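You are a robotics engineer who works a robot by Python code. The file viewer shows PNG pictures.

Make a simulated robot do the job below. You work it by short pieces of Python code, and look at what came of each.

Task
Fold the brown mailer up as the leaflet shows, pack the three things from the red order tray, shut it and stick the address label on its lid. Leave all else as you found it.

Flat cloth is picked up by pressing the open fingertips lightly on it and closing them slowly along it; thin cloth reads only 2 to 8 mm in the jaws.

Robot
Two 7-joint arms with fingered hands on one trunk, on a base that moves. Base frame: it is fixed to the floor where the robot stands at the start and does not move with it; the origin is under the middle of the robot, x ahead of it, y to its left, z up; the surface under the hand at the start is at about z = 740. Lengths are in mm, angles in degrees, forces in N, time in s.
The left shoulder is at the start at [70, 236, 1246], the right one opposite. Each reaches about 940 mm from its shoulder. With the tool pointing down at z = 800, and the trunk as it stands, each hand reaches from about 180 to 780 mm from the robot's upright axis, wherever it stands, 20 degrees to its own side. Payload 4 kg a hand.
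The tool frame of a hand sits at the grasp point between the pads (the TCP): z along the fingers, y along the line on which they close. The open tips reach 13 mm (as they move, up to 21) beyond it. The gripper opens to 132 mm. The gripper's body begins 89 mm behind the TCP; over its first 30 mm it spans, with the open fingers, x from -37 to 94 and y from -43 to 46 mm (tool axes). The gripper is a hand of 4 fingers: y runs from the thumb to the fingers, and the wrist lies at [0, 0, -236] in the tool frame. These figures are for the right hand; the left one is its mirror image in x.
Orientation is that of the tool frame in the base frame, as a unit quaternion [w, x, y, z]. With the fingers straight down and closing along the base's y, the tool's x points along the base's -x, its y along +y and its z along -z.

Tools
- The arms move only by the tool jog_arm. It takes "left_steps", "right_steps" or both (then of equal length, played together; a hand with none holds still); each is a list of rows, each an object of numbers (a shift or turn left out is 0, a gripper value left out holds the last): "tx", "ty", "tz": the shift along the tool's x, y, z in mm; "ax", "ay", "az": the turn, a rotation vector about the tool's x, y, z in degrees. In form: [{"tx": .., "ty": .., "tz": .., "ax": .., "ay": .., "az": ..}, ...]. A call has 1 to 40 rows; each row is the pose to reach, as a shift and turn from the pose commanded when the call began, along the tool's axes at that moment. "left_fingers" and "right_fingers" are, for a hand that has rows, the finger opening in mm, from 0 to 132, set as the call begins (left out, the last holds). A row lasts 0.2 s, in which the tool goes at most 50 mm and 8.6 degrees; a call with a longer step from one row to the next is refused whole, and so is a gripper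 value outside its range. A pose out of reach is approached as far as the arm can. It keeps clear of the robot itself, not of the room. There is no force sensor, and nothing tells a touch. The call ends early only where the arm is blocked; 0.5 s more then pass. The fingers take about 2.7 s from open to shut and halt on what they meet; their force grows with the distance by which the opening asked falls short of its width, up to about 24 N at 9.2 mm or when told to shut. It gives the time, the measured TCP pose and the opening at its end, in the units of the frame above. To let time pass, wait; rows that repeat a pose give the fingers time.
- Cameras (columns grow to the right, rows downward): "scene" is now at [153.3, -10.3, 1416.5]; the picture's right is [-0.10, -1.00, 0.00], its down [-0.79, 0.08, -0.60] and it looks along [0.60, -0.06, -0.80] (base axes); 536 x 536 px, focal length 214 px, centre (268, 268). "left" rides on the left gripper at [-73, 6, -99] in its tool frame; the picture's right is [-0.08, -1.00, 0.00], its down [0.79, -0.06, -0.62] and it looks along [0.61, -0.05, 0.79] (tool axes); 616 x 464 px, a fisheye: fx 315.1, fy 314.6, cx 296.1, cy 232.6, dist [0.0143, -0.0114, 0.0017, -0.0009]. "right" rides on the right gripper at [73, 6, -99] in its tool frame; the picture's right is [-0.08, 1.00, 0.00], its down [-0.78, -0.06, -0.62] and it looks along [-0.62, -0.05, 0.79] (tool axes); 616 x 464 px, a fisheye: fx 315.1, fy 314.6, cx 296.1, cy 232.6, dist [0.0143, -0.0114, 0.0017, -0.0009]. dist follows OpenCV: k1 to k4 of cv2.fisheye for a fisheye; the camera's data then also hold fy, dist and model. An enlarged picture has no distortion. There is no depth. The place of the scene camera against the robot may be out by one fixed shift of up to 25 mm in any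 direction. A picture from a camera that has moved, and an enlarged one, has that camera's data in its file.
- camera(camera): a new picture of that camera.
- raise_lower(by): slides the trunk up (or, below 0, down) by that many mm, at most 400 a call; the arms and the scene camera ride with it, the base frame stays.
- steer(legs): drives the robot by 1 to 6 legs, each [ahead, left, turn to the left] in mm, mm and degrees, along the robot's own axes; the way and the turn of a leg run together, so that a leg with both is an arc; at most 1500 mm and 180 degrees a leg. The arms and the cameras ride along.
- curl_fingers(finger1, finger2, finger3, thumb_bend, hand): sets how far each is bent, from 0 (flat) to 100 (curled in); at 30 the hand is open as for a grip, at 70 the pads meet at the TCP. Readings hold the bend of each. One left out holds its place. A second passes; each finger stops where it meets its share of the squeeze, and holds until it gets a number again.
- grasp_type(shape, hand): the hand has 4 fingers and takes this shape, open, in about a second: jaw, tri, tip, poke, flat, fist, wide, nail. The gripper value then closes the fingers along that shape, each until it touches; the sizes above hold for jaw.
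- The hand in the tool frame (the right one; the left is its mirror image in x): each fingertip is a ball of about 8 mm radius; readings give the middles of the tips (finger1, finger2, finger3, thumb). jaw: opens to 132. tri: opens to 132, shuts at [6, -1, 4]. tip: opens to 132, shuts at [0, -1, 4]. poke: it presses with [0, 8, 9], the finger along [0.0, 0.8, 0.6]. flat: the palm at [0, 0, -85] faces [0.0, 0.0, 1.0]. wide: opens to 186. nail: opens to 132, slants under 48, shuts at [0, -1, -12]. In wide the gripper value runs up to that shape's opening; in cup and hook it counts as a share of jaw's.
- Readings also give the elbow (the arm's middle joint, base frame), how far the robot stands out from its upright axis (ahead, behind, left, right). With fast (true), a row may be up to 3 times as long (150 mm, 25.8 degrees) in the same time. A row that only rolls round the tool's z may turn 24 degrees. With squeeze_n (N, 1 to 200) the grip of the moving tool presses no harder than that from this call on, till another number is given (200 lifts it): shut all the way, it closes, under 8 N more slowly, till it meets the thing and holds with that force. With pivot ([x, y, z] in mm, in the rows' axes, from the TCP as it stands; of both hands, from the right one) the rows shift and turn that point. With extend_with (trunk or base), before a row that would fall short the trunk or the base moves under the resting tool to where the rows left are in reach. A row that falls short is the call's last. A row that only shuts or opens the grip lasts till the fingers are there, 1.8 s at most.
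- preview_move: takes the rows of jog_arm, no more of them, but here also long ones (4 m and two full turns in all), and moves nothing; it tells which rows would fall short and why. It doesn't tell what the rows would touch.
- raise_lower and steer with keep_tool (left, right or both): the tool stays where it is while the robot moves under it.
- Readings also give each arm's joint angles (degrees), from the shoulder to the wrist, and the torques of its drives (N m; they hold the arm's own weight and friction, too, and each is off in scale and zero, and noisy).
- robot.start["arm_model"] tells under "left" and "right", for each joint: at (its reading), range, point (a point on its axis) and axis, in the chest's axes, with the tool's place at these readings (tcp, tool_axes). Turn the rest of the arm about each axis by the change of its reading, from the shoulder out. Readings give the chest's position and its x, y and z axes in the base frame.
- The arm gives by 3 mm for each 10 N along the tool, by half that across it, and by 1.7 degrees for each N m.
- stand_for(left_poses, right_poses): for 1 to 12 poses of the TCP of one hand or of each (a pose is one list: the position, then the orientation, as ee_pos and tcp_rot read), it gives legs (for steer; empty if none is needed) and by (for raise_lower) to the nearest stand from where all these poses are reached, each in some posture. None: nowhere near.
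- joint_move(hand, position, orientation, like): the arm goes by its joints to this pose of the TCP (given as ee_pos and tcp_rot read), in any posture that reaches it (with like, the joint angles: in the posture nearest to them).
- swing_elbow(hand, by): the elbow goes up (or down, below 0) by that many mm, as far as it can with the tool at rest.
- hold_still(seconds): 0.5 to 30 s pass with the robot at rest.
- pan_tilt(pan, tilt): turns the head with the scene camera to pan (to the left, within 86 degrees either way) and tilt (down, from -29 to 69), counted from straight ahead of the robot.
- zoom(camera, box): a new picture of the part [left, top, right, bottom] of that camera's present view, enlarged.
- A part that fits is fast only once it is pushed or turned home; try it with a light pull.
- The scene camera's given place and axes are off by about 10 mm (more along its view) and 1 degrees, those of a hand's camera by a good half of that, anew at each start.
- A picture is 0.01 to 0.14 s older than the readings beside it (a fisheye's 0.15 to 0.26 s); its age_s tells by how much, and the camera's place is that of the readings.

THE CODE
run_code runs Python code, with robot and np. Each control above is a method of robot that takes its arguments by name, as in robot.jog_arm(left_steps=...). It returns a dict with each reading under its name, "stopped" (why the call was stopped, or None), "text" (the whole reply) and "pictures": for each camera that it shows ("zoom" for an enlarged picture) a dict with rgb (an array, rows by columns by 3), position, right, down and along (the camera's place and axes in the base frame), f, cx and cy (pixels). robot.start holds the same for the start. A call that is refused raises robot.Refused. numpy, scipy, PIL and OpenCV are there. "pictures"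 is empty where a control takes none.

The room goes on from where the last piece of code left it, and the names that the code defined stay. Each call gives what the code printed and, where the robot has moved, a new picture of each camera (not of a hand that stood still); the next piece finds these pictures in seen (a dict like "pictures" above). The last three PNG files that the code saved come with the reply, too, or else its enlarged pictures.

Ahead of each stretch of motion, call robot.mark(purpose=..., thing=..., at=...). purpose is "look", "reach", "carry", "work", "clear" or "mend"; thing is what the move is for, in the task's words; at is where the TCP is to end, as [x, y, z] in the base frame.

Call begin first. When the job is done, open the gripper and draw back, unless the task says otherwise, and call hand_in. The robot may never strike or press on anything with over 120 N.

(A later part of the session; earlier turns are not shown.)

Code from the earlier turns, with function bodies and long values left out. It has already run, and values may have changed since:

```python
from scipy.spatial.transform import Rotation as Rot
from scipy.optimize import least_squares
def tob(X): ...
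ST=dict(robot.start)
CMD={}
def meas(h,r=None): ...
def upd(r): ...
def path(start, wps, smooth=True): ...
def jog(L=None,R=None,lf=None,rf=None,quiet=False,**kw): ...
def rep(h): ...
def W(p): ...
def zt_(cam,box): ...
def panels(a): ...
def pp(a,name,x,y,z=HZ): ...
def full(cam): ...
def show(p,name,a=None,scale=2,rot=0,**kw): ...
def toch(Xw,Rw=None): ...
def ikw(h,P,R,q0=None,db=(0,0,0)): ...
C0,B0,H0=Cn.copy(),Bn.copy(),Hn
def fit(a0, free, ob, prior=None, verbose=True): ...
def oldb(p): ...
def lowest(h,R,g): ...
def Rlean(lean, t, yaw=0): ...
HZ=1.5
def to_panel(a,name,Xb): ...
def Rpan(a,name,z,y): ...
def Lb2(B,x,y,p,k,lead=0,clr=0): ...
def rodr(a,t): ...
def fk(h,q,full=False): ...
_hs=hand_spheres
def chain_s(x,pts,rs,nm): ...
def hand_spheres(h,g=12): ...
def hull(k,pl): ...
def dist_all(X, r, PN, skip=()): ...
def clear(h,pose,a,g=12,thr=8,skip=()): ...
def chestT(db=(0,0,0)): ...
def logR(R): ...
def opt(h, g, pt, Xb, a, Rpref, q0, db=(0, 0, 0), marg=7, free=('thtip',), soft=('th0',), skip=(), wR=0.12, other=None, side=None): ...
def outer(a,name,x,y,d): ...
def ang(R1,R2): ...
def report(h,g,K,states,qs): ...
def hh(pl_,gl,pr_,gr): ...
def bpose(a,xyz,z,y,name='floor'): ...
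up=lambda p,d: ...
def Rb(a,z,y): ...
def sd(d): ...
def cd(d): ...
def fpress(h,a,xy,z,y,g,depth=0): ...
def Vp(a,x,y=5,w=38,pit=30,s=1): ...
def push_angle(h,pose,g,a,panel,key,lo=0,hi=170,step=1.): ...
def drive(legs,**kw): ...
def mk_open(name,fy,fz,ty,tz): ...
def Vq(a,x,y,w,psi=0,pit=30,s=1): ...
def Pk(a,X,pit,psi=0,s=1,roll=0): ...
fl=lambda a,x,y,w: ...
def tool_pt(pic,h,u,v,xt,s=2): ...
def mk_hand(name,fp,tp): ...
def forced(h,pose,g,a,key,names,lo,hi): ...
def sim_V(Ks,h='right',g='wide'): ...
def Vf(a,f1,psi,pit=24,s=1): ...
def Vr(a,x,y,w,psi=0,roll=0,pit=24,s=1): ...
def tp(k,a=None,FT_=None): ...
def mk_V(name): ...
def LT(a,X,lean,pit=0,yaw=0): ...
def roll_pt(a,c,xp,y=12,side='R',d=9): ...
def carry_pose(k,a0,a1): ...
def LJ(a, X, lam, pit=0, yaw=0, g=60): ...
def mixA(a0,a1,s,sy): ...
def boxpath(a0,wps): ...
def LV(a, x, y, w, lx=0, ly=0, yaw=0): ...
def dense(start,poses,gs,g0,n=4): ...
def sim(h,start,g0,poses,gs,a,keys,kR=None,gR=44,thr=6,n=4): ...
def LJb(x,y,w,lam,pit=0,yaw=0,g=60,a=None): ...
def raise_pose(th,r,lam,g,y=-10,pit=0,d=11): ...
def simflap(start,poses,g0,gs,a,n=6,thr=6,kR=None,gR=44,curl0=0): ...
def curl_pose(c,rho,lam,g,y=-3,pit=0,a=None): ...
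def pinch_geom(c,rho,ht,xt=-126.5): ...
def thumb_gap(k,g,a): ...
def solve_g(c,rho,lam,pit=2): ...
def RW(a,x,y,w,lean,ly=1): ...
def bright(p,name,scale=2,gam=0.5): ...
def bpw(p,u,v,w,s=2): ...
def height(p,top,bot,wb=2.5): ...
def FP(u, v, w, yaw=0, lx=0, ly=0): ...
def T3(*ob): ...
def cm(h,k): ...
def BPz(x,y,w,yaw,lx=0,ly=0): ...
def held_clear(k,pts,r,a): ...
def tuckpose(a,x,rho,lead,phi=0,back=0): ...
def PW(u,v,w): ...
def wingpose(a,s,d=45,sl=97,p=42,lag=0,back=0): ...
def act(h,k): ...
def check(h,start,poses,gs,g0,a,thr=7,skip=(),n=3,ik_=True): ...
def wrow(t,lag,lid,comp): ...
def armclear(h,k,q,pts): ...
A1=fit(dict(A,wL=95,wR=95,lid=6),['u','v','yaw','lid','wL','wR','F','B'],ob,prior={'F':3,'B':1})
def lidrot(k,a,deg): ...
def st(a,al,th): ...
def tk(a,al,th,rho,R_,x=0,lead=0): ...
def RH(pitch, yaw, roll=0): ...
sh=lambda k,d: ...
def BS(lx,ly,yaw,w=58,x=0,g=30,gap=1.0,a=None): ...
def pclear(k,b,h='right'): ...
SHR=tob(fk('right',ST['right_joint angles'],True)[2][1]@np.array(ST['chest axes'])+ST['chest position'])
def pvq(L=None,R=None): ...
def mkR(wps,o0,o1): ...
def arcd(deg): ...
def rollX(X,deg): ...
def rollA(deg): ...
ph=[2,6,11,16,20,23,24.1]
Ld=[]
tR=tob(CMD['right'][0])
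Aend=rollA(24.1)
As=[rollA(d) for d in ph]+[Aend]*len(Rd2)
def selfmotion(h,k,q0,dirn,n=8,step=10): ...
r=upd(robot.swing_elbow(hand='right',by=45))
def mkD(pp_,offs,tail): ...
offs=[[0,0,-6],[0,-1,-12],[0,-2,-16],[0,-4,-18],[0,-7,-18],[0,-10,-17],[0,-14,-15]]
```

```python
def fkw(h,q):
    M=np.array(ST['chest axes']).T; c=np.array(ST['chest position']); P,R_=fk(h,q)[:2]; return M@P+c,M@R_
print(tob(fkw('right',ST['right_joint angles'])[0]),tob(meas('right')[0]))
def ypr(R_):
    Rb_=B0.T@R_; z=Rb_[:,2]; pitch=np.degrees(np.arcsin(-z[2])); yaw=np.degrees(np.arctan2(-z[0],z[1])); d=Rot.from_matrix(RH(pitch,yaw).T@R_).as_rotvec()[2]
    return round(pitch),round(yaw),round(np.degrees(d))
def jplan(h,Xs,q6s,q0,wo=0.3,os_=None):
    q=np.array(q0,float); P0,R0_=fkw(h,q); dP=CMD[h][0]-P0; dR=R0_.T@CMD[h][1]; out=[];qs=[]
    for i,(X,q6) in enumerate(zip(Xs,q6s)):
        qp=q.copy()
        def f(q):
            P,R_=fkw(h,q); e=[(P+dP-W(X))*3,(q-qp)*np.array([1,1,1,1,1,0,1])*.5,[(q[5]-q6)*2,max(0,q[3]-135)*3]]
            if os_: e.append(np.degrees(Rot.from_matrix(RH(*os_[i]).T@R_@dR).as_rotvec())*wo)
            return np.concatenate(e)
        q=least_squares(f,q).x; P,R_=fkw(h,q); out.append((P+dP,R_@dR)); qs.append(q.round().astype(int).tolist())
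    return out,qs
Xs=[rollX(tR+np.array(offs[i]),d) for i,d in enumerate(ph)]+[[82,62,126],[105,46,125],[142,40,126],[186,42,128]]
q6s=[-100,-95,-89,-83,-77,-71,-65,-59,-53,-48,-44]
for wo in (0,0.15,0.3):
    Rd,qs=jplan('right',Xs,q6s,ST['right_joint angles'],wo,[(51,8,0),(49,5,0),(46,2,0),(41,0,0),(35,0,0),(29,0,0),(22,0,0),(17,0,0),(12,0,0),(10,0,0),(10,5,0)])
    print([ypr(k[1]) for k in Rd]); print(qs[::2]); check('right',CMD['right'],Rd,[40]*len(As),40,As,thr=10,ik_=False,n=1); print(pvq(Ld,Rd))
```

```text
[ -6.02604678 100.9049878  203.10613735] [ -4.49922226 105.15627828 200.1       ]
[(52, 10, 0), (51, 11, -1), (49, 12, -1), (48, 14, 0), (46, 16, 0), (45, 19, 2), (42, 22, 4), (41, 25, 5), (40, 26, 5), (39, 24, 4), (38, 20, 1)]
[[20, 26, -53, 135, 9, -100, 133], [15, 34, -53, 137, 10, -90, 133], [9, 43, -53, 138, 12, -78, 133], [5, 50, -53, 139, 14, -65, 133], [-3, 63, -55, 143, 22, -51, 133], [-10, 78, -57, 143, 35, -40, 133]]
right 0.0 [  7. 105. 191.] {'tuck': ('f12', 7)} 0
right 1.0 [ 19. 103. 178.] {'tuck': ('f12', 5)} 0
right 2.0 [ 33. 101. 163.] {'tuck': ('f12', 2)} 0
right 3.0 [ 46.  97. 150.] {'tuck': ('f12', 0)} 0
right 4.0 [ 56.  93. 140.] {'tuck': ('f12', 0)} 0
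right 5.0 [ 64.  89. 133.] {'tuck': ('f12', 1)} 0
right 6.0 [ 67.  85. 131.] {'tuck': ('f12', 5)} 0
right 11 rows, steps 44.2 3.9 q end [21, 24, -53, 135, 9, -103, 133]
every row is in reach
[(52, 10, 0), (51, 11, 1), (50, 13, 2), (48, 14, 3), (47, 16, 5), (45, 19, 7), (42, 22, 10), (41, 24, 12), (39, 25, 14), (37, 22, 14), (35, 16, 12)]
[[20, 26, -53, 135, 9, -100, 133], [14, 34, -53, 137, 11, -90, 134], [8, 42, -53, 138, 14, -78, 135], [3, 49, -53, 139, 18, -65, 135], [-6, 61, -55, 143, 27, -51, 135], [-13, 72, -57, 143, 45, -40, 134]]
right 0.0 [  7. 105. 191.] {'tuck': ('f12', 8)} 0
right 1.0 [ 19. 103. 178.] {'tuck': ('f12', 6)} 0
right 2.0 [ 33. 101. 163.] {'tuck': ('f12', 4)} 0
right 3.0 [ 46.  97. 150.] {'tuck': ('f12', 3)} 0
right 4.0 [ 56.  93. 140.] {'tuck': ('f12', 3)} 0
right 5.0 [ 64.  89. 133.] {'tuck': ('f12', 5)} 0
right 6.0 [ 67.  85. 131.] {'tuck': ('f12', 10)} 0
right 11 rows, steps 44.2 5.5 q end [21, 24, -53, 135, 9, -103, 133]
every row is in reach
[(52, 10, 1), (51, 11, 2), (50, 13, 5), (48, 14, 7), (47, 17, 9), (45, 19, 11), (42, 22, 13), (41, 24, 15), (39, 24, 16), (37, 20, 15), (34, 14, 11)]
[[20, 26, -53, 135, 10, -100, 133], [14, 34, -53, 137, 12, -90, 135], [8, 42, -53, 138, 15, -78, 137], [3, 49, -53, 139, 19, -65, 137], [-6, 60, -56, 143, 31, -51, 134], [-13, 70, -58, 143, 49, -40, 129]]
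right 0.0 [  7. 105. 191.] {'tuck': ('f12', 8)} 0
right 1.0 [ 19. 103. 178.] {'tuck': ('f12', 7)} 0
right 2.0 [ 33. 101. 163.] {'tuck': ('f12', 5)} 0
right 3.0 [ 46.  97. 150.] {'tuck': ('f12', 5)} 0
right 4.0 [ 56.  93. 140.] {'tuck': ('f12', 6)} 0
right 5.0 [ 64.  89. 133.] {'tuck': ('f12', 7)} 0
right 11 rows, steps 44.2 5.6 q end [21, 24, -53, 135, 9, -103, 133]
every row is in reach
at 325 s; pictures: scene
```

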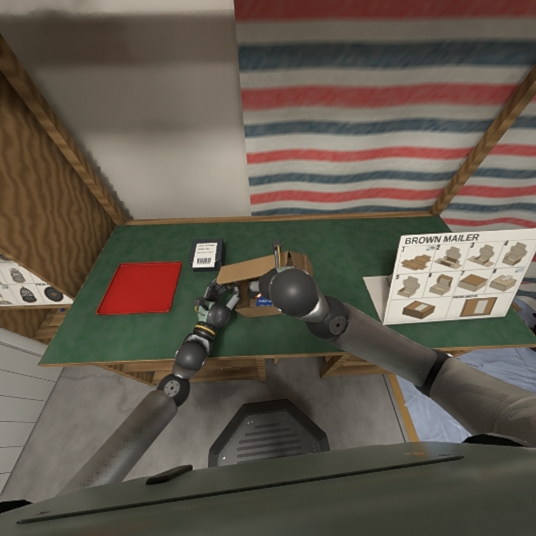

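```python
robot.mark(purpose='mend',thing='mailer, set it back down',at=Ld[-1][0].round().tolist())
r=jog(Ld,Rd[:7]); print(tob(ST['right_elbow']).round())
pl_=full('left'); pr_=full('right'); show(pl_,'b.png',Aend,2); show(pr_,'c.png',Aend,2); ps=zt_('scene',[210,220,350,340]); show(ps,'a.png',Aend,2)
```

```text
left tcp [-81.6 152.6 117.9] err [-4.2  0.9  1.2] rot err [0.1 0.5 0. ] open 0.1 q [-12, 19, -37, 105, 16, 5, 106] 
    tips [[-86.0, 157.3, 140.5], [-82.3, 156.0, 117.6], [-79.4, 154.4, 95.0], [-68.6, 154.0, 119.4]] bend [72.0, 73.0, 73.0, 70.0]
right tcp [ 64.5  84.5 131.5] err [-2.3 -0.3  0.1] rot err [ 0.4 -0.1  0.1] open 39.5 q [-7, 41, -40, 139, 12, -64, 132] 
    tips [[89.5, 109.5, 140.4], [90.1, 93.6, 123.4], [91.3, 79.6, 106.1], [36.3, 80.6, 134.3]] bend [58.0, 58.0, 57.0, 58.0]
[ 418. -281.  234.]
at 327 s; pictures: scene, right, left, b.png, c.png, a.png
```

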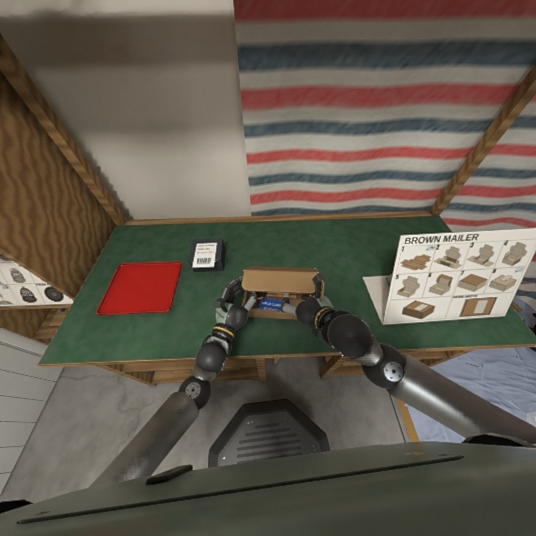

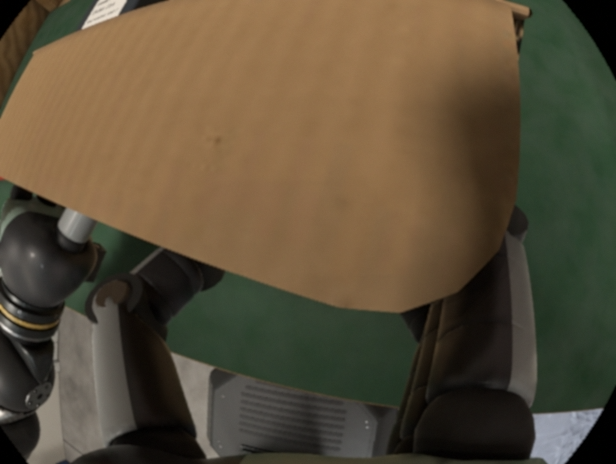

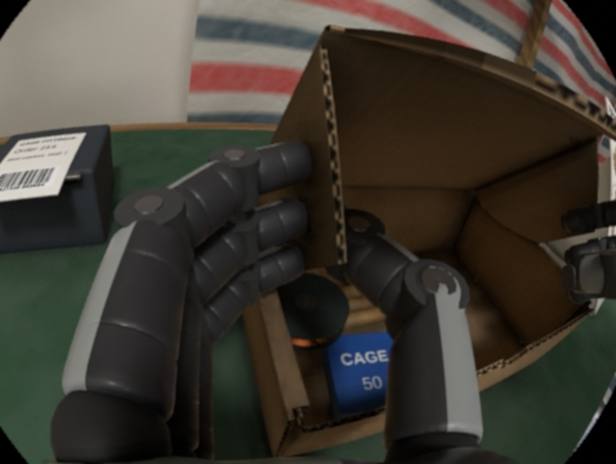

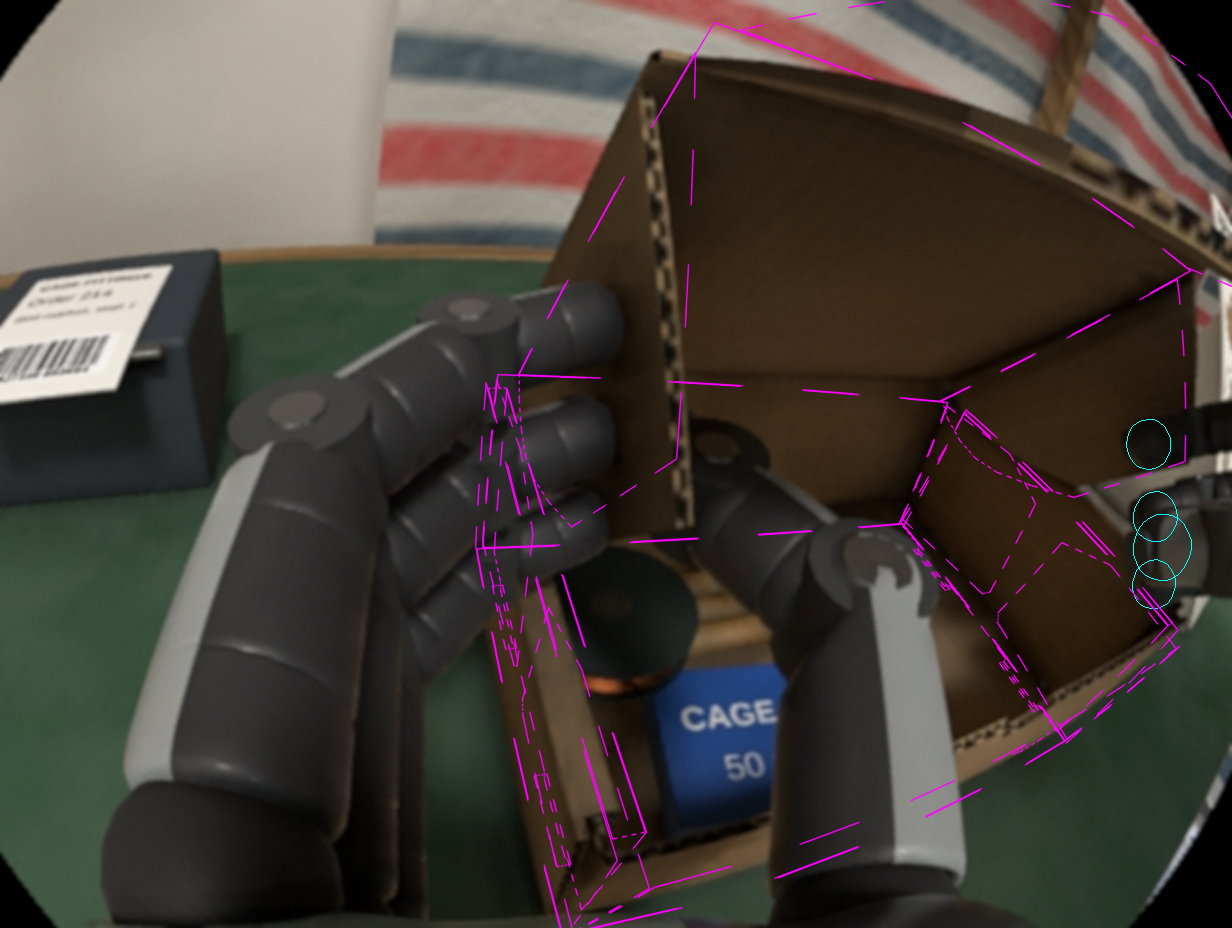

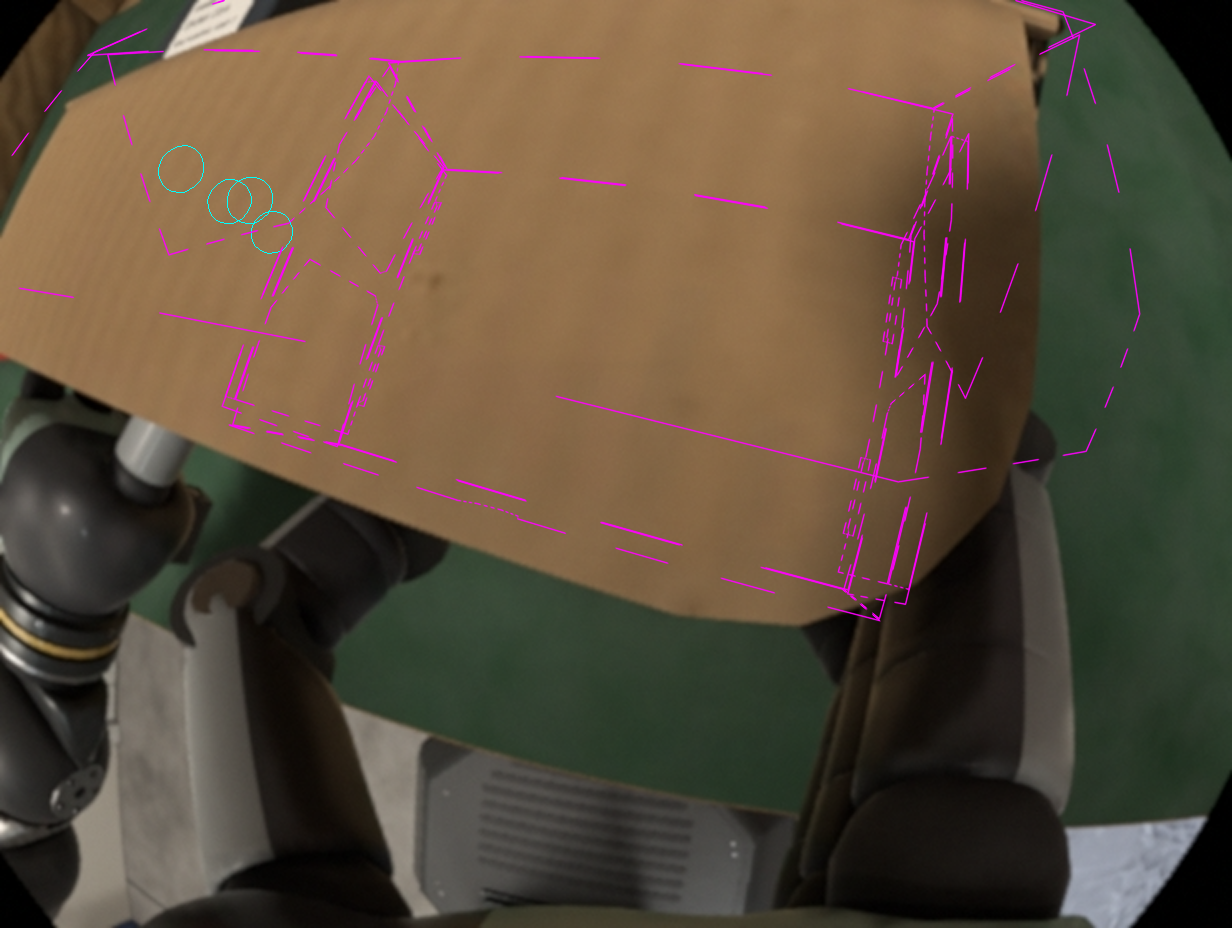

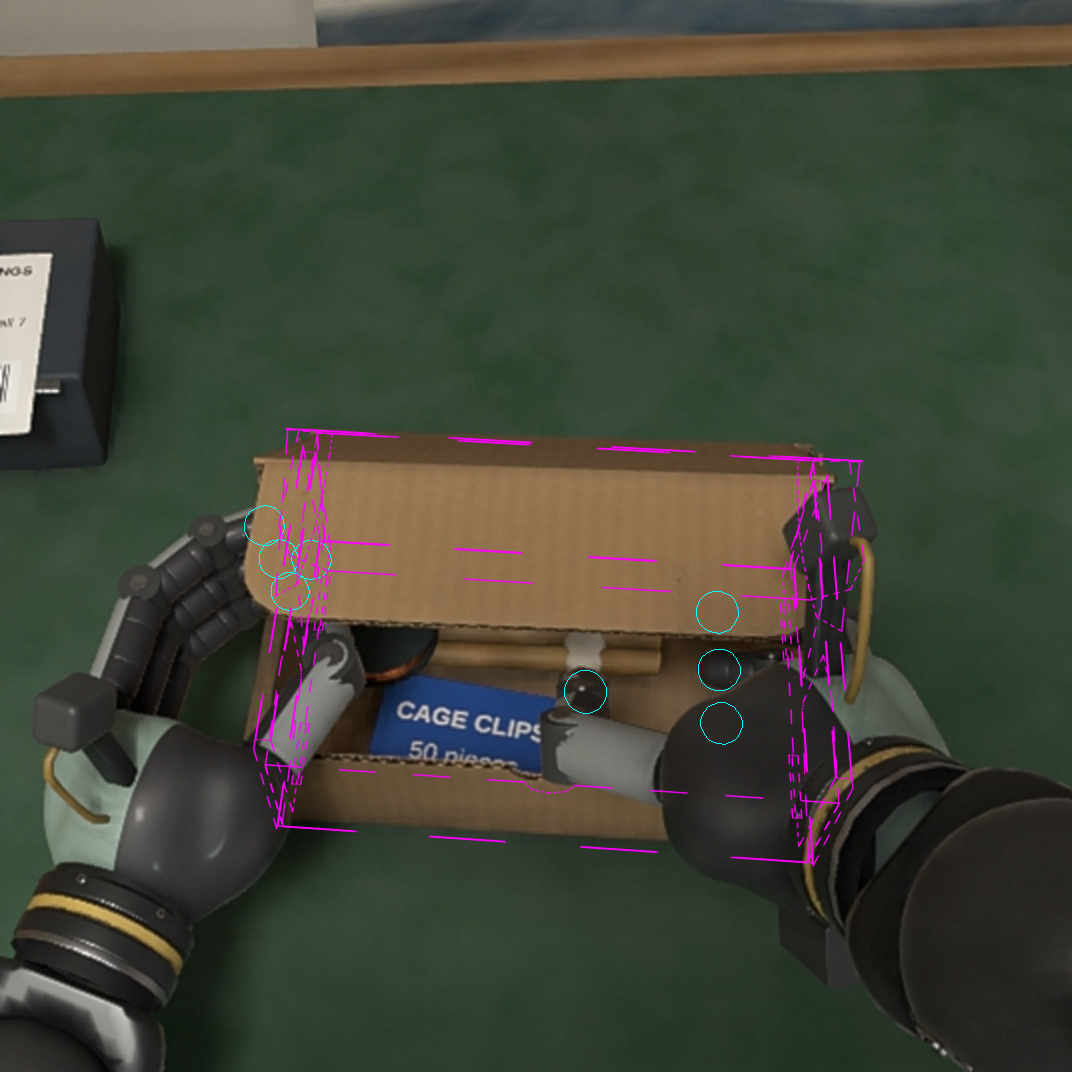

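```python
bright(pl_,'b.png',2,0.5); bright(ps,'a.png',2,0.7)
z2=zt_('left',[230,240,430,440]); bright(z2,'c.png',2,0.5)
```

```text
at 327 s; pictures: b.png, a.png, c.png
```

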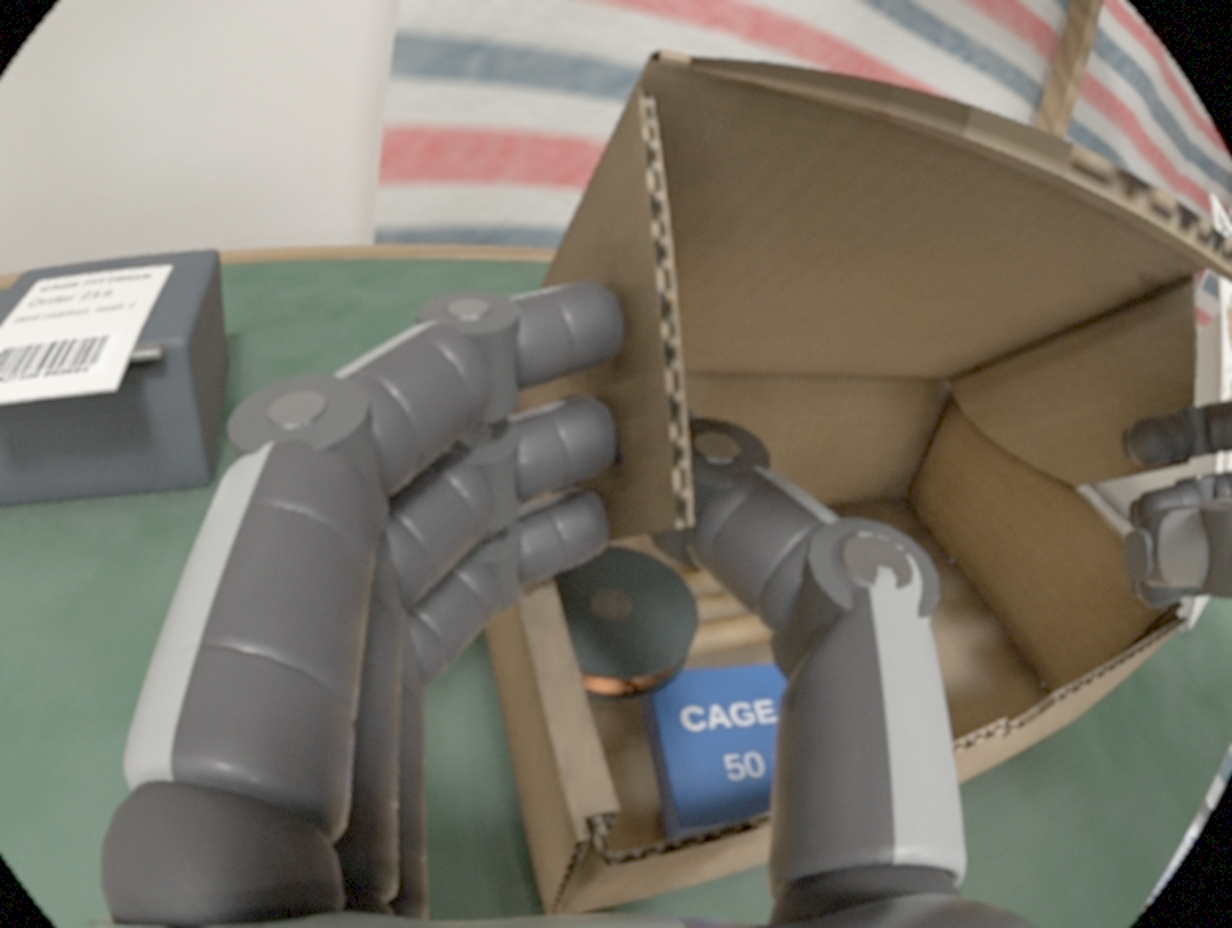

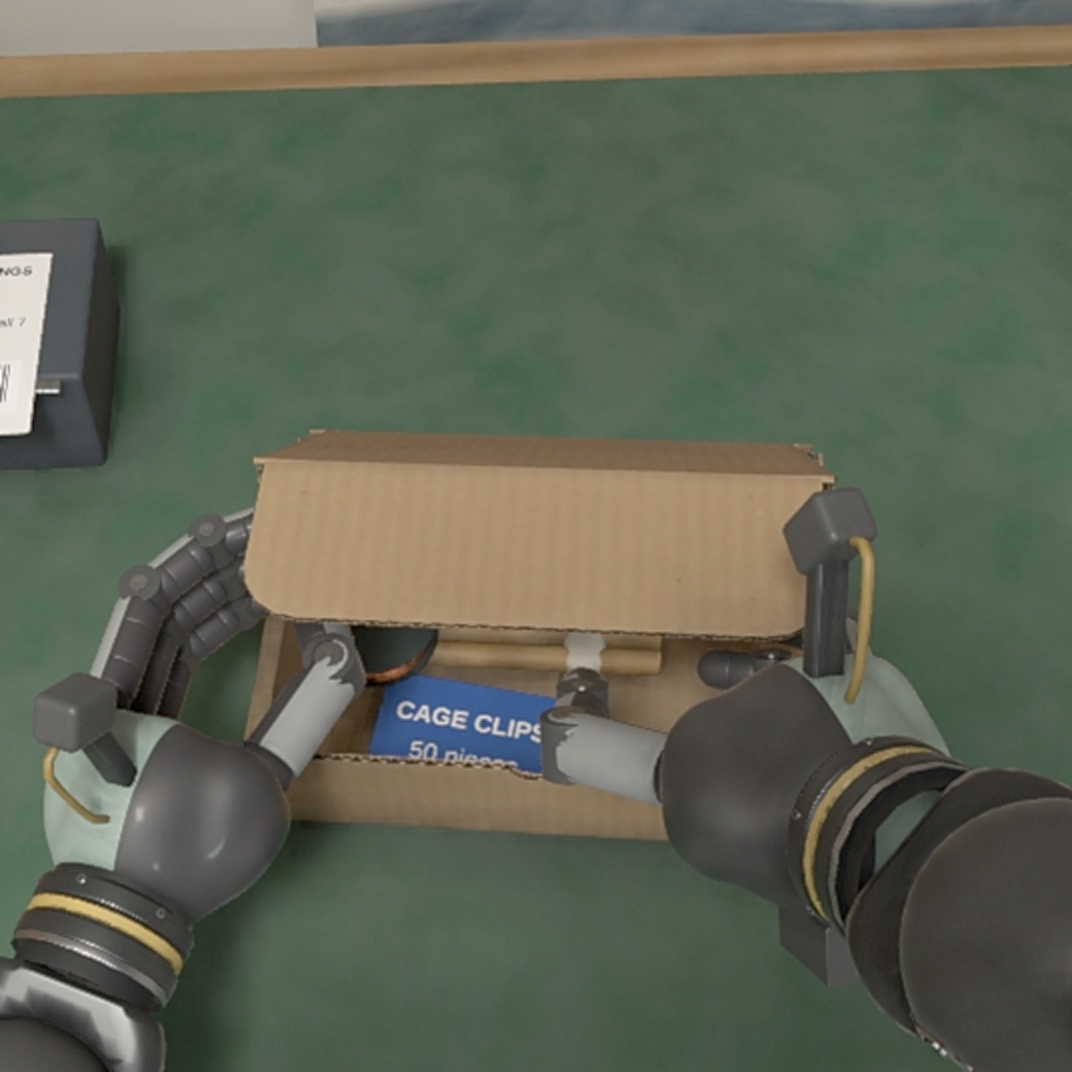

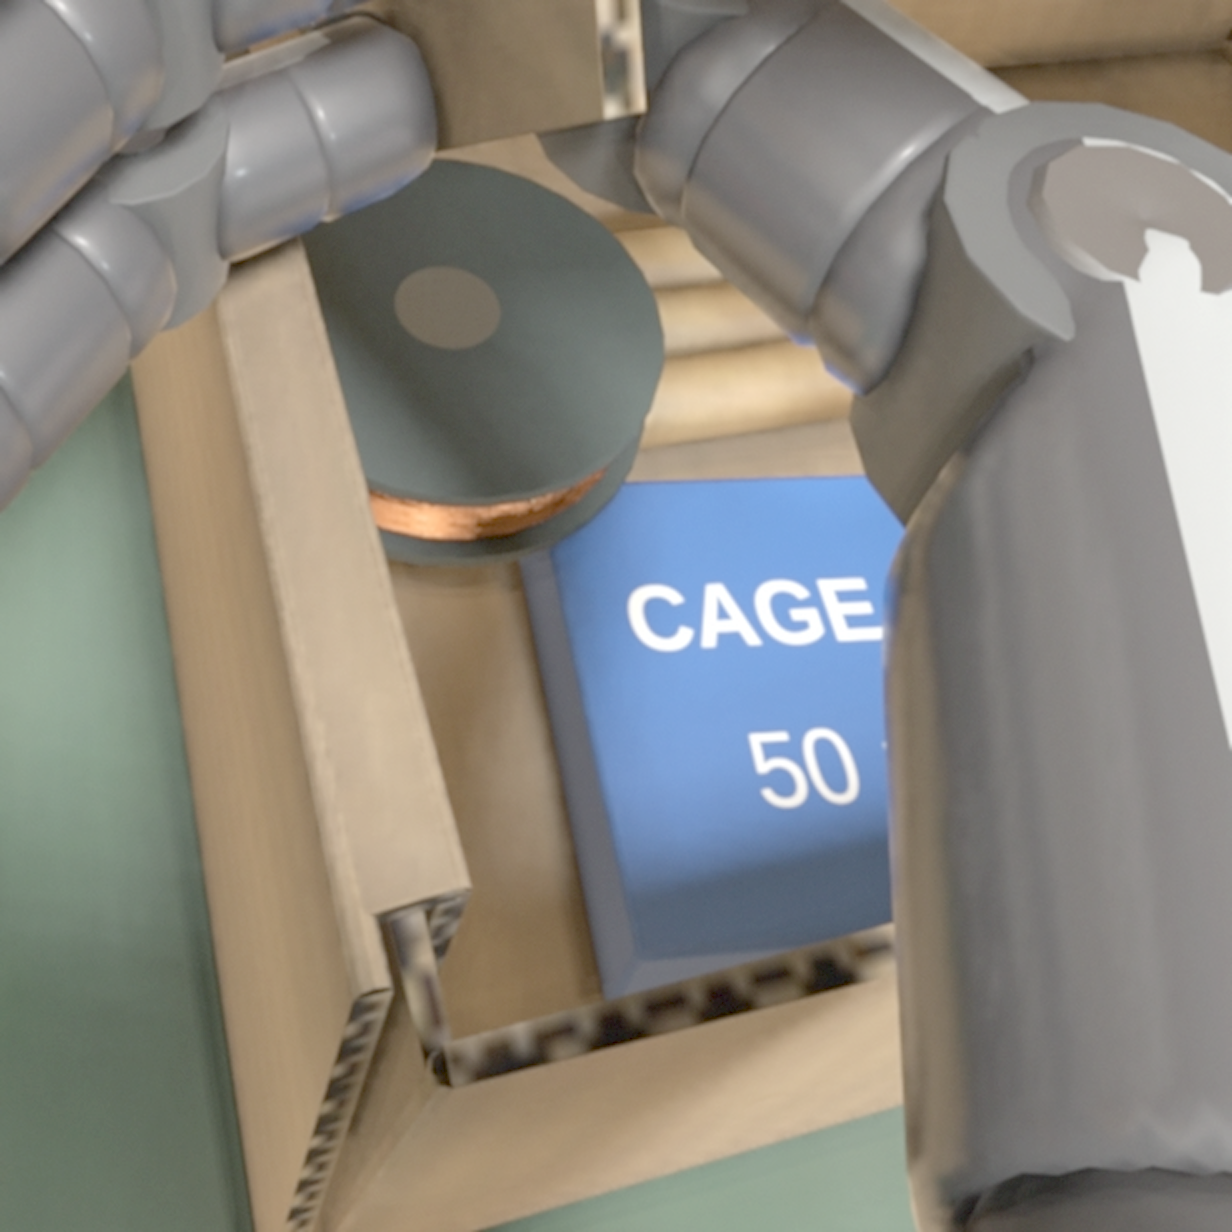

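```python
ob=[(ps,2,'lid',-107,300,255,460),(ps,2,'lid',107,300,832,479),(ps,2,'B',-114.5,151,311,431),(ps,2,'B',114.5,151,810,447),(ps,2,'tuck',-82,370,280,617),(ps,2,'tuck',-102,350,245,578),
(pl_,2,'lid',-107,300,655,55),(pl_,2,'wL',-172.5,271,685,527),(pl_,2,'B',110,151,946,381),(pl_,2,'floor',110,76,908,498),(pl_,2,'SL',-193,-77.5,583,842),(pl_,2,'floor',-117,-76,552,912),(pl_,2,'SR',193,-77.5,1188,625),(pl_,2,'F',-114.5,-150.5,606,862),(pl_,2,'lid',107,300,1200,268),
(pr_,2,'lid',-107,300,68,104),(pr_,2,'lid',107,300,1058,22)]
A=fit(dict(Aend,tuck=50,pitch=0),['u','v','w','yaw','pitch','roll','lid','tuck','wL','B','F'],ob,prior={'B':3,'F':3})
for c in [(-117,-76),(-117,76),(117,-76),(117,76)]: print(c,pp(A,'floor',*c,0).round(1))
tf=lambda X: to_panel(A,'floor',X).round(1)
print('spool right rim',tf(T3((z2,664,345),(ps,437,636))[0]),T3((z2,664,345),(ps,437,636))[1])
print('spool front rim',tf(T3((z2,500,500),(ps,385,671))[0]),T3((z2,500,500),(ps,385,671))[1])
print('C of CAGE',tf(T3((z2,655,618),(ps,404,711))[0]),T3((z2,655,618),(ps,404,711))[1])
for w in (25,30,35,40,45): print(w,'hole',tf(bpw(z2,447,307,w)),'right',tf(bpw(z2,664,345,w)),'front',tf(bpw(z2,470,503,w)),'back',tf(bpw(z2,440,158,w)))
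for w in (15,20,25): print(w,'blue FL',tf(bpw(z2,637,958,w)),'blue front',tf(bpw(z2,890,922,w)),'blue back',tf(bpw(z2,862,476,w)),tf(bpw(ps,412,674,w)),tf(bpw(ps,552,696,w)))
show(pl_,'b.png',A,2); show(ps,'a.png',A,2); print(clear('right',meas('right'),A,40,20))
```

```text
{'u': 35.1, 'v': 156.3, 'w': 6.9, 'yaw': -7.5, 'pitch': 1.6, 'roll': -3.7, 'lid': 45.9, 'tuck': 46.0, 'wL': 95.9, 'B': 84.3, 'F': 87.2} res [0.7, 0.9, 0.4, 1.2, 3.5, 3.0, 0.5, 0.2, 4.1, 3.0, 3.0, 1.1, 3.5, 0.4, 5.5, 1.8, 2.9]
(-117, -76) [-90.5  96.4  -2.8]
(-117, 76) [-70.7 247.1   1.5]
(117, -76) [140.9  65.5  12.3]
(117, 76) [160.7 216.2  16.6]
spool right rim [-51.8   4.1  28.3] [0.2, 0.2]
spool front rim [-76.   -7.3  14.4] [0.5, 0.5]
C of CAGE [-64.1 -29.5  20.5] [1.1, 1.1]
25 hole [-77.7  18.6  22.7] right [-47.8   9.3  21. ] front [-83.2 -11.9  23.9] back [-70.8  47.6  21.4]
30 hole [-79.7  14.8  27.9] right [-50.6   5.8  26.3] front [-85.  -14.8  29.1] back [-72.9  42.9  26.7]
35 hole [-81.6  10.9  33.1] right [-53.5   2.2  31.6] front [-86.7 -17.7  34.3] back [-75.1  38.1  32. ]
40 hole [-83.5   7.   38.4] right [-56.4  -1.4  36.9] front [-88.5 -20.6  39.5] back [-77.2  33.3  37.2]
45 hole [-85.4   3.1  43.6] right [-59.2  -5.   42.2] front [-90.2 -23.5  44.7] back [-79.4  28.5  42.5]
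15 blue FL [-77.  -60.6  14.8] blue front [-46.8 -62.3  12.9] blue back [-21.1  -8.5   9.7] [-63.5  -7.8  12.4] [  1.4 -13.5   8.4]
20 blue FL [-78.8 -61.9  20. ] blue front [-49.5 -63.6  18.1] blue back [-24.6 -11.4  15. ] [-62.8 -10.4  17.5] [  1.6 -16.1  13.5]
25 blue FL [-80.6 -63.2  25.1] blue front [-52.2 -64.9  23.3] blue back [-28.  -14.2  20.4] [-62.  -13.   22.5] [  1.9 -18.6  18.5]
{'F': ('f3tip', 16), 'tuck': ('f12', 9), 'wR': ('f11', 12)}
at 327 s; pictures: b.png, a.png
```

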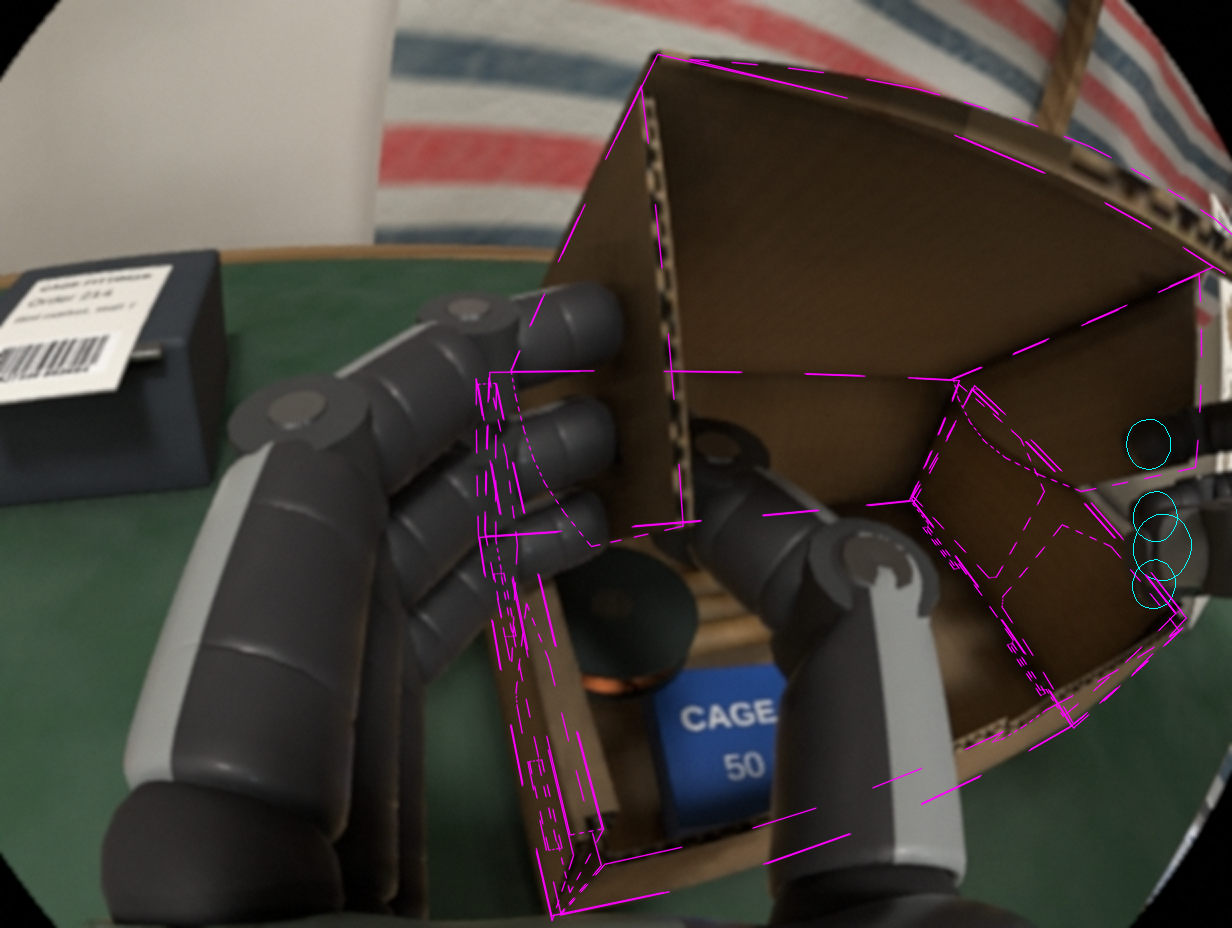

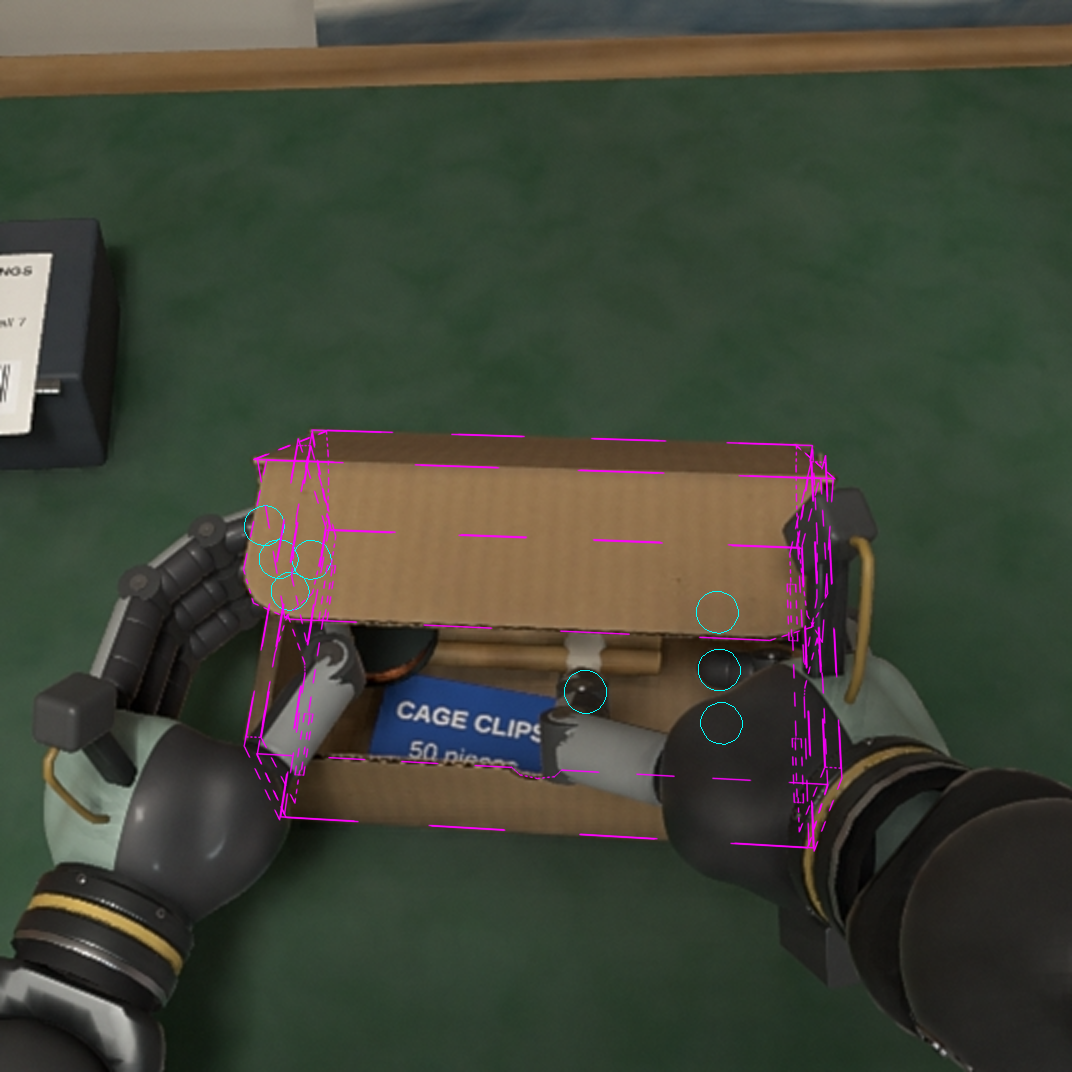

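```python
from scipy.optimize import minimize, differential_evolution
A0=dict(A,w=0.3,pitch=0,roll=0,wL=90,wR=89,lid=46.5,tuck=45)
def hs2(h,gT,gF):
    a,nm=_hs(h,gT); b,_=_hs(h,gF); m=np.array([n[0]=='f' for n in nm]); a[m]=b[m]; return a,nm
Sl_,nl_=hand_spheres('left',4); PL,RL=meas('left'); XL=tob(PL+Sl_[:,:3]@RL.T); rL=Sl_[:,3]
PN0=panels(A0); keep=['F','B','lid','tuck','SL','rL','IL','SR','rR','IR','wL','wR']
def dists(X,r,PN=PN0,keys=keep,other=(XL,rL)):
    out={}
    for k in keys:
        T,pl=PN[k]; l=(X-T[:3,3])@T[:3,:3]; E=hull(k,pl); dp=np.maximum(0,l[:,:2]@E[:,:2].T+E[:,2]).max(1)
        out[k]=np.hypot(dp,np.maximum(0,abs(l[:,2]-HZ)-HZ))-r
    if other is not None: out['hand']=(np.linalg.norm(X[:,None]-other[0][None],axis=2)-other[1][None]).min(1)-r
    out['table']=X[:,2]-r
    return out
def evalp(x,digit,tg,h='right',verbose=False,other=(XL,rL)):
    S,nm=hs2(h,x[3],x[4]); R_=B0.T@RH(*x[:3]); i=nm.index(digit); best=1e9; info=[]
    for t in tg:
        P=fl(A0,*t)-R_@S[i,:3]; X=P+S[:,:3]@R_.T; D=dists(X,S[:,3],other=other)
        low=X[:,2]-S[:,3]-(t[2]-S[i,3]); mask=np.array([not n.startswith(digit[:2]) for n in nm]); D['spool']=np.where(mask,low+5,99)
        for k,d in D.items():
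            best=min(best,d.min())
            if verbose and d.min()<15: info.append((k,nm[d.argmin()],round(float(d.min()))))
    return (best,P.round(),info) if verbose else best
tg=[(-66,6,43),(-45,6,43)]
for digit in ('thtip','f1tip','f3tip'):
    for rb in ((-130,-30),(-30,40),(40,130)):
        s=differential_evolution(lambda x:-evalp(x,digit,tg),[(0,70),(-10,75),rb,(0,180),(0,180)],seed=1,maxiter=22,popsize=9,tol=0.01,polish=False)
        print(digit,s.x.round(),round(-s.fun,1),evalp(s.x,digit,tg,verbose=True)[1:])
```

```text
thtip [  10.   43. -127.  160.   99.] 4.0 (array([-53., 137., 115.]), [('F', 'palm', 10), ('tuck', 'f31', 4), ('hand', 'f12', 5), ('F', 'palm', 10), ('tuck', 'f31', 4), ('wL', 'f3tip', 7), ('hand', 'f11', 6)])
thtip [ 38.   9.  -9.  29. 166.] -1.7 (array([ 14., 171.,  48.]), [('F', 'palm', -2), ('B', 'f1tip', 12), ('lid', 'cam', -1), ('tuck', 'cam', -2), ('hand', 'palm', 4), ('spool', 'f3tip', 1), ('F', 'palm', -2), ('B', 'f1tip', 12), ('lid', 'cam', -1), ('tuck', 'cam', -2), ('spool', 'f3tip', 1)])
thtip [47. 16. 86.  2.  3.] -10.8 (array([ -5., 159.,  39.]), [('F', 'f32', -11), ('tuck', 'wrist', -8), ('hand', 'sidebox', -9), ('spool', 'f3tip', -9), ('F', 'f32', -11), ('tuck', 'wrist', -8), ('hand', 'sidebox', 10), ('spool', 'f3tip', -9)])
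f1tip [  41.    6. -123.    5.    1.] -1.0 (array([ 15., 171.,  51.]), [('F', 'palm', -1), ('tuck', 'wrist', -1), ('hand', 'palm', -1), ('spool', 'thtip', 2), ('F', 'palm', -1), ('tuck', 'wrist', -1), ('spool', 'thtip', 2)])
f1tip [ 70.  54. -11.  27. 171.] -10.2 (array([-27.,  74.,  34.]), [('F', 'f32', 15), ('tuck', 'neck', -8), ('hand', 'palm', 7), ('spool', 'f3tip', -10), ('F', 'f32', 15), ('tuck', 'neck', -8), ('hand', 'cam', 7), ('spool', 'f3tip', -10)])
f1tip [  3.  45. 100.   8. 143.] 4.0 (array([-14., 162., 126.]), [('F', 'f32', 4), ('lid', 'th2', 4), ('tuck', 'th2', 5), ('IL', 'f3tip', 9), ('SR', 'wrist', 14), ('IR', 'wrist', 11), ('spool', 'f2tip', 9), ('F', 'f32', 4), ('lid', 'th2', 4), ('tuck', 'th2', 5), ('SR', 'wrist', 7), ('IR', 'wrist', 6), ('wR', 'cam', 5), ('spool', 'f2tip', 9)])
f3tip [ 37.  32. -35.   8.  63.] -9.1 (array([-44., 138.,  43.]), [('F', 'th1', -9), ('SL', 'thtip', 3), ('rL', 'f1tip', 5), ('IL', 'thtip', -3), ('wL', 'f1tip', -3), ('hand', 'palm', -1), ('spool', 'thtip', -4), ('F', 'th1', -9), ('hand', 'cam', 9), ('spool', 'thtip', -4)])
f3tip [ 35.  61.  -8.   7. 171.] 3.9 (array([-56.,  85.,  55.]), [('F', 'f32', 4), ('tuck', 'cam', 5), ('SL', 'thtip', 9), ('rL', 'f1tip', 13), ('IL', 'f1tip', 12), ('wL', 'f1tip', 5), ('hand', 'th1', 7), ('spool', 'thtip', 12), ('F', 'f32', 4), ('tuck', 'cam', 5), ('spool', 'thtip', 12)])
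f3tip [  8.  32.  67.   5. 128.] 5.5 (array([-18., 169., 119.]), [('F', 'f32', 5), ('lid', 'cam', 9), ('tuck', 'palm', 6), ('spool', 'f2tip', 14), ('F', 'f32', 5), ('lid', 'cam', 9), ('tuck', 'palm', 6), ('spool', 'f2tip', 14)])
at 327 s; pictures: none, as the robot has not moved
```

```python
for digit in ('thtip','f1tip','f3tip'):
    for rb in ((-180,-60),(-60,60),(60,180)):
        s=differential_evolution(lambda x:-evalp(x,digit,tg,'left',other=None),[(0,85),(-110,10),rb,(0,180),(0,180)],seed=1,maxiter=25,popsize=9,tol=0.01,polish=False)
        print(digit,s.x.round(),round(-s.fun,1),evalp(s.x,digit,tg,'left',verbose=True,other=None)[1:])
```

```text
thtip [ 26.   8. -78.  72.  11.] 6.0 (array([ -1., 185.,  85.]), [('F', 'th2', 6), ('lid', 'f11', 7), ('tuck', 'neck', 6), ('wL', 'f3tip', 14), ('F', 'th2', 6), ('lid', 'f11', 7), ('tuck', 'neck', 6)])
thtip [ 12. -51. -49. 161.   9.] 10.2 (array([ 36., 128., 112.]), [('F', 'th2', 10), ('tuck', 'palm', 10), ('rL', 'th2', 12), ('IL', 'th2', 11), ('wL', 'palm', 11), ('F', 'th2', 10), ('tuck', 'palm', 10), ('wL', 'palm', 15)])
thtip [  82. -109.  176.  101.  116.] -4.2 (array([  6., 227.,  46.]), [('lid', 'th2', -4), ('wL', 'palm', -1), ('spool', 'f3tip', 1), ('lid', 'th2', -4), ('wL', 'palm', 14), ('spool', 'f3tip', 1)])
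f1tip [  83. -104.  -63.   72.  179.] -9.7 (array([-68., 249.,  39.]), [('B', 'f31', 14), ('lid', 'f32', -10), ('SL', 'f11', 13), ('rL', 'f11', 8), ('IL', 'f11', 8), ('wL', 'f12', -9), ('spool', 'thtip', -8), ('B', 'f31', 14), ('lid', 'f32', -10), ('wL', 'f12', -6), ('spool', 'thtip', -8)])
f1tip [ 36.   5. -10.  35. 106.] 4.8 (array([-73., 166.,  56.]), [('F', 'f12', 7), ('SL', 'palm', 8), ('rL', 'palm', 13), ('IL', 'palm', 6), ('wL', 'f32', 10), ('spool', 'cam', 9), ('F', 'f12', 7), ('tuck', 'sidebox', 6), ('SL', 'thtip', 5), ('rL', 'th2', 6), ('IL', 'thtip', 11), ('wL', 'palm', 13), ('spool', 'cam', 9)])
f1tip [ 18. -22.  80.   3. 102.] 5.2 (array([  8., 176., 104.]), [('F', 'f12', 5), ('lid', 'th2', 6), ('tuck', 'palm', 7), ('wL', 'palm', 13), ('spool', 'f2tip', 9), ('F', 'f12', 5), ('lid', 'th2', 6), ('tuck', 'palm', 7), ('wL', 'cam', 12), ('spool', 'f2tip', 9)])
f3tip [  41.   -8. -159.    2.  114.] 1.8 (array([ 59., 154.,  46.]), [('F', 'palm', 3), ('lid', 'cam', 5), ('tuck', 'cam', 2), ('spool', 'thtip', 2), ('F', 'palm', 3), ('lid', 'cam', 5), ('tuck', 'cam', 2), ('spool', 'thtip', 2)])
f3tip [ 82. -87.  48.  83. 161.] -7.7 (array([ 37., 247.,  55.]), [('lid', 'f32', -8), ('SL', 'f1tip', 7), ('rL', 'f11', 8), ('IL', 'f1tip', 1), ('wL', 'f11', -2), ('spool', 'f1tip', 1), ('lid', 'f32', -8), ('spool', 'f1tip', 1)])
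f3tip [  3.   5. 126.   1. 161.] 0.5 (array([ 24., 170., 129.]), [('F', 'f32', 2), ('lid', 'thtip', 0), ('tuck', 'palm', 6), ('SL', 'f1tip', 7), ('rL', 'f1tip', 5), ('IL', 'f1tip', 1), ('wL', 'f1tip', 1), ('F', 'f32', 2), ('lid', 'thtip', 0), ('tuck', 'palm', 6)])
at 327 s; pictures: none, as the robot has not moved
```

```python
def setup(dl):
    global A1,PN1,OT1
    A1=dict(A0,lid=A0['lid']-dl,wL=80,wR=70); PN1=panels(A1)
    k=lidrot(meas('left'),A0,-dl); k=sh(k,[-8,0,0]); OT1=(tob(k[0]+Sl_[:,:3]@k[1].T),rL); return k
def evalq(x,digit,tg,verbose=False,other=True,shape=None):
    S,nm=hs2('right',x[3],x[3]) if shape is None else hand_spheres('right',shape); R_=B0.T@RH(*x[:3]); i=nm.index(digit); best=1e9; info=[]
    for t in tg:
        P=fl(A0,*t)-R_@S[i,:3]; X=P+S[:,:3]@R_.T; D=dists(X,S[:,3],PN1,other=OT1 if other else None)
        low=X[:,2]-S[:,3]-(t[2]-S[i,3]); mask=np.array([not n.startswith(digit[:2]) for n in nm]); D['spool']=np.where(mask,low+14,99)
        for k,d in D.items():
            best=min(best,d.min())
            if verbose and d.min()<20 and t==tg[0]: info.append((k,nm[d.argmin()],round(float(d.min()))))
    return (best,P.round(),info) if verbose else best
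for dl in (20,30,42):
    k=setup(dl); print('dl',dl,tob(k[0]).round(),ypr(k[1]),ikw('left',*k)[0].round())
    for digit,shape in (('thtip','poke'),('f3tip',None)):
      for other in (True,False):
        s=differential_evolution(lambda x:-evalq(x,digit,tg,other=other,shape=shape),[(20,85),(0,80),(-70,70),(0,60)],seed=1,maxiter=20,popsize=9,tol=0.01,polish=False)
        print('  ',digit,other,s.x.round(),round(-s.fun,1),evalq(s.x,digit,tg,True,other,shape)[1:])
```

```text
dl 20 [-87. 173. 150.] (18, -22, 168) [ -6.  20. -33. 119.   7. -32. 114.]
   thtip True [53. 31. -4. 37.] 14.8 (array([ -9., 164.,  47.]), [('F', 'sidebox', 15), ('tuck', 'wrist', 16), ('hand', 'palm', 15)])
   thtip False [55. 16. -9.  7.] 19.5 (array([-10., 165.,  47.]), [('F', 'sidebox', 20), ('lid', 'cam', 20), ('wL', 'cam', 20)])
   f3tip True [41. 26. 68. 25.] 17.4 (array([ -3., 187.,  67.]), [('F', 'f32', 17), ('lid', 'cam', 19), ('hand', 'palm', 18)])
   f3tip False [48.  5. 64. 31.] 19.4 (array([ -0., 189.,  68.]), [('F', 'f32', 20), ('wL', 'th2', 19)])
dl 30 [-85. 187. 164.] (28, -23, 165) [ -3.  12. -25. 121.  -8. -50. 120.]
   thtip True [ 51.  52. -68.  59.] 23.2 (array([ -6., 165.,  45.]), [])
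   thtip False [59. 31.  1. 22.] 26.0 (array([-10., 165.,  47.]), [])
   f3tip True [48. 24. 58.  7.] 22.6 (array([ -2., 185.,  62.]), [])
   f3tip False [46. 24. 51.  4.] 23.0 (array([ -3., 184.,  62.]), [])
dl 42 [-83. 206. 176.] (39, -25, 161) [  5.  -3. -11. 117. -38. -69. 133.]
   thtip True [ 50.  61. -64.  44.] 26.5 (array([ -5., 165.,  45.]), [])
   thtip False [ 61.  49. -29.  41.] 26.9 (array([ -8., 164.,  47.]), [])
   f3tip True [42. 40. 54.  3.] 24.3 (array([ -5., 185.,  62.]), [])
   f3tip False [43. 37. 52.  2.] 24.5 (array([ -5., 184.,  62.]), [])
at 327 s; pictures: none, as the robot has not moved
```

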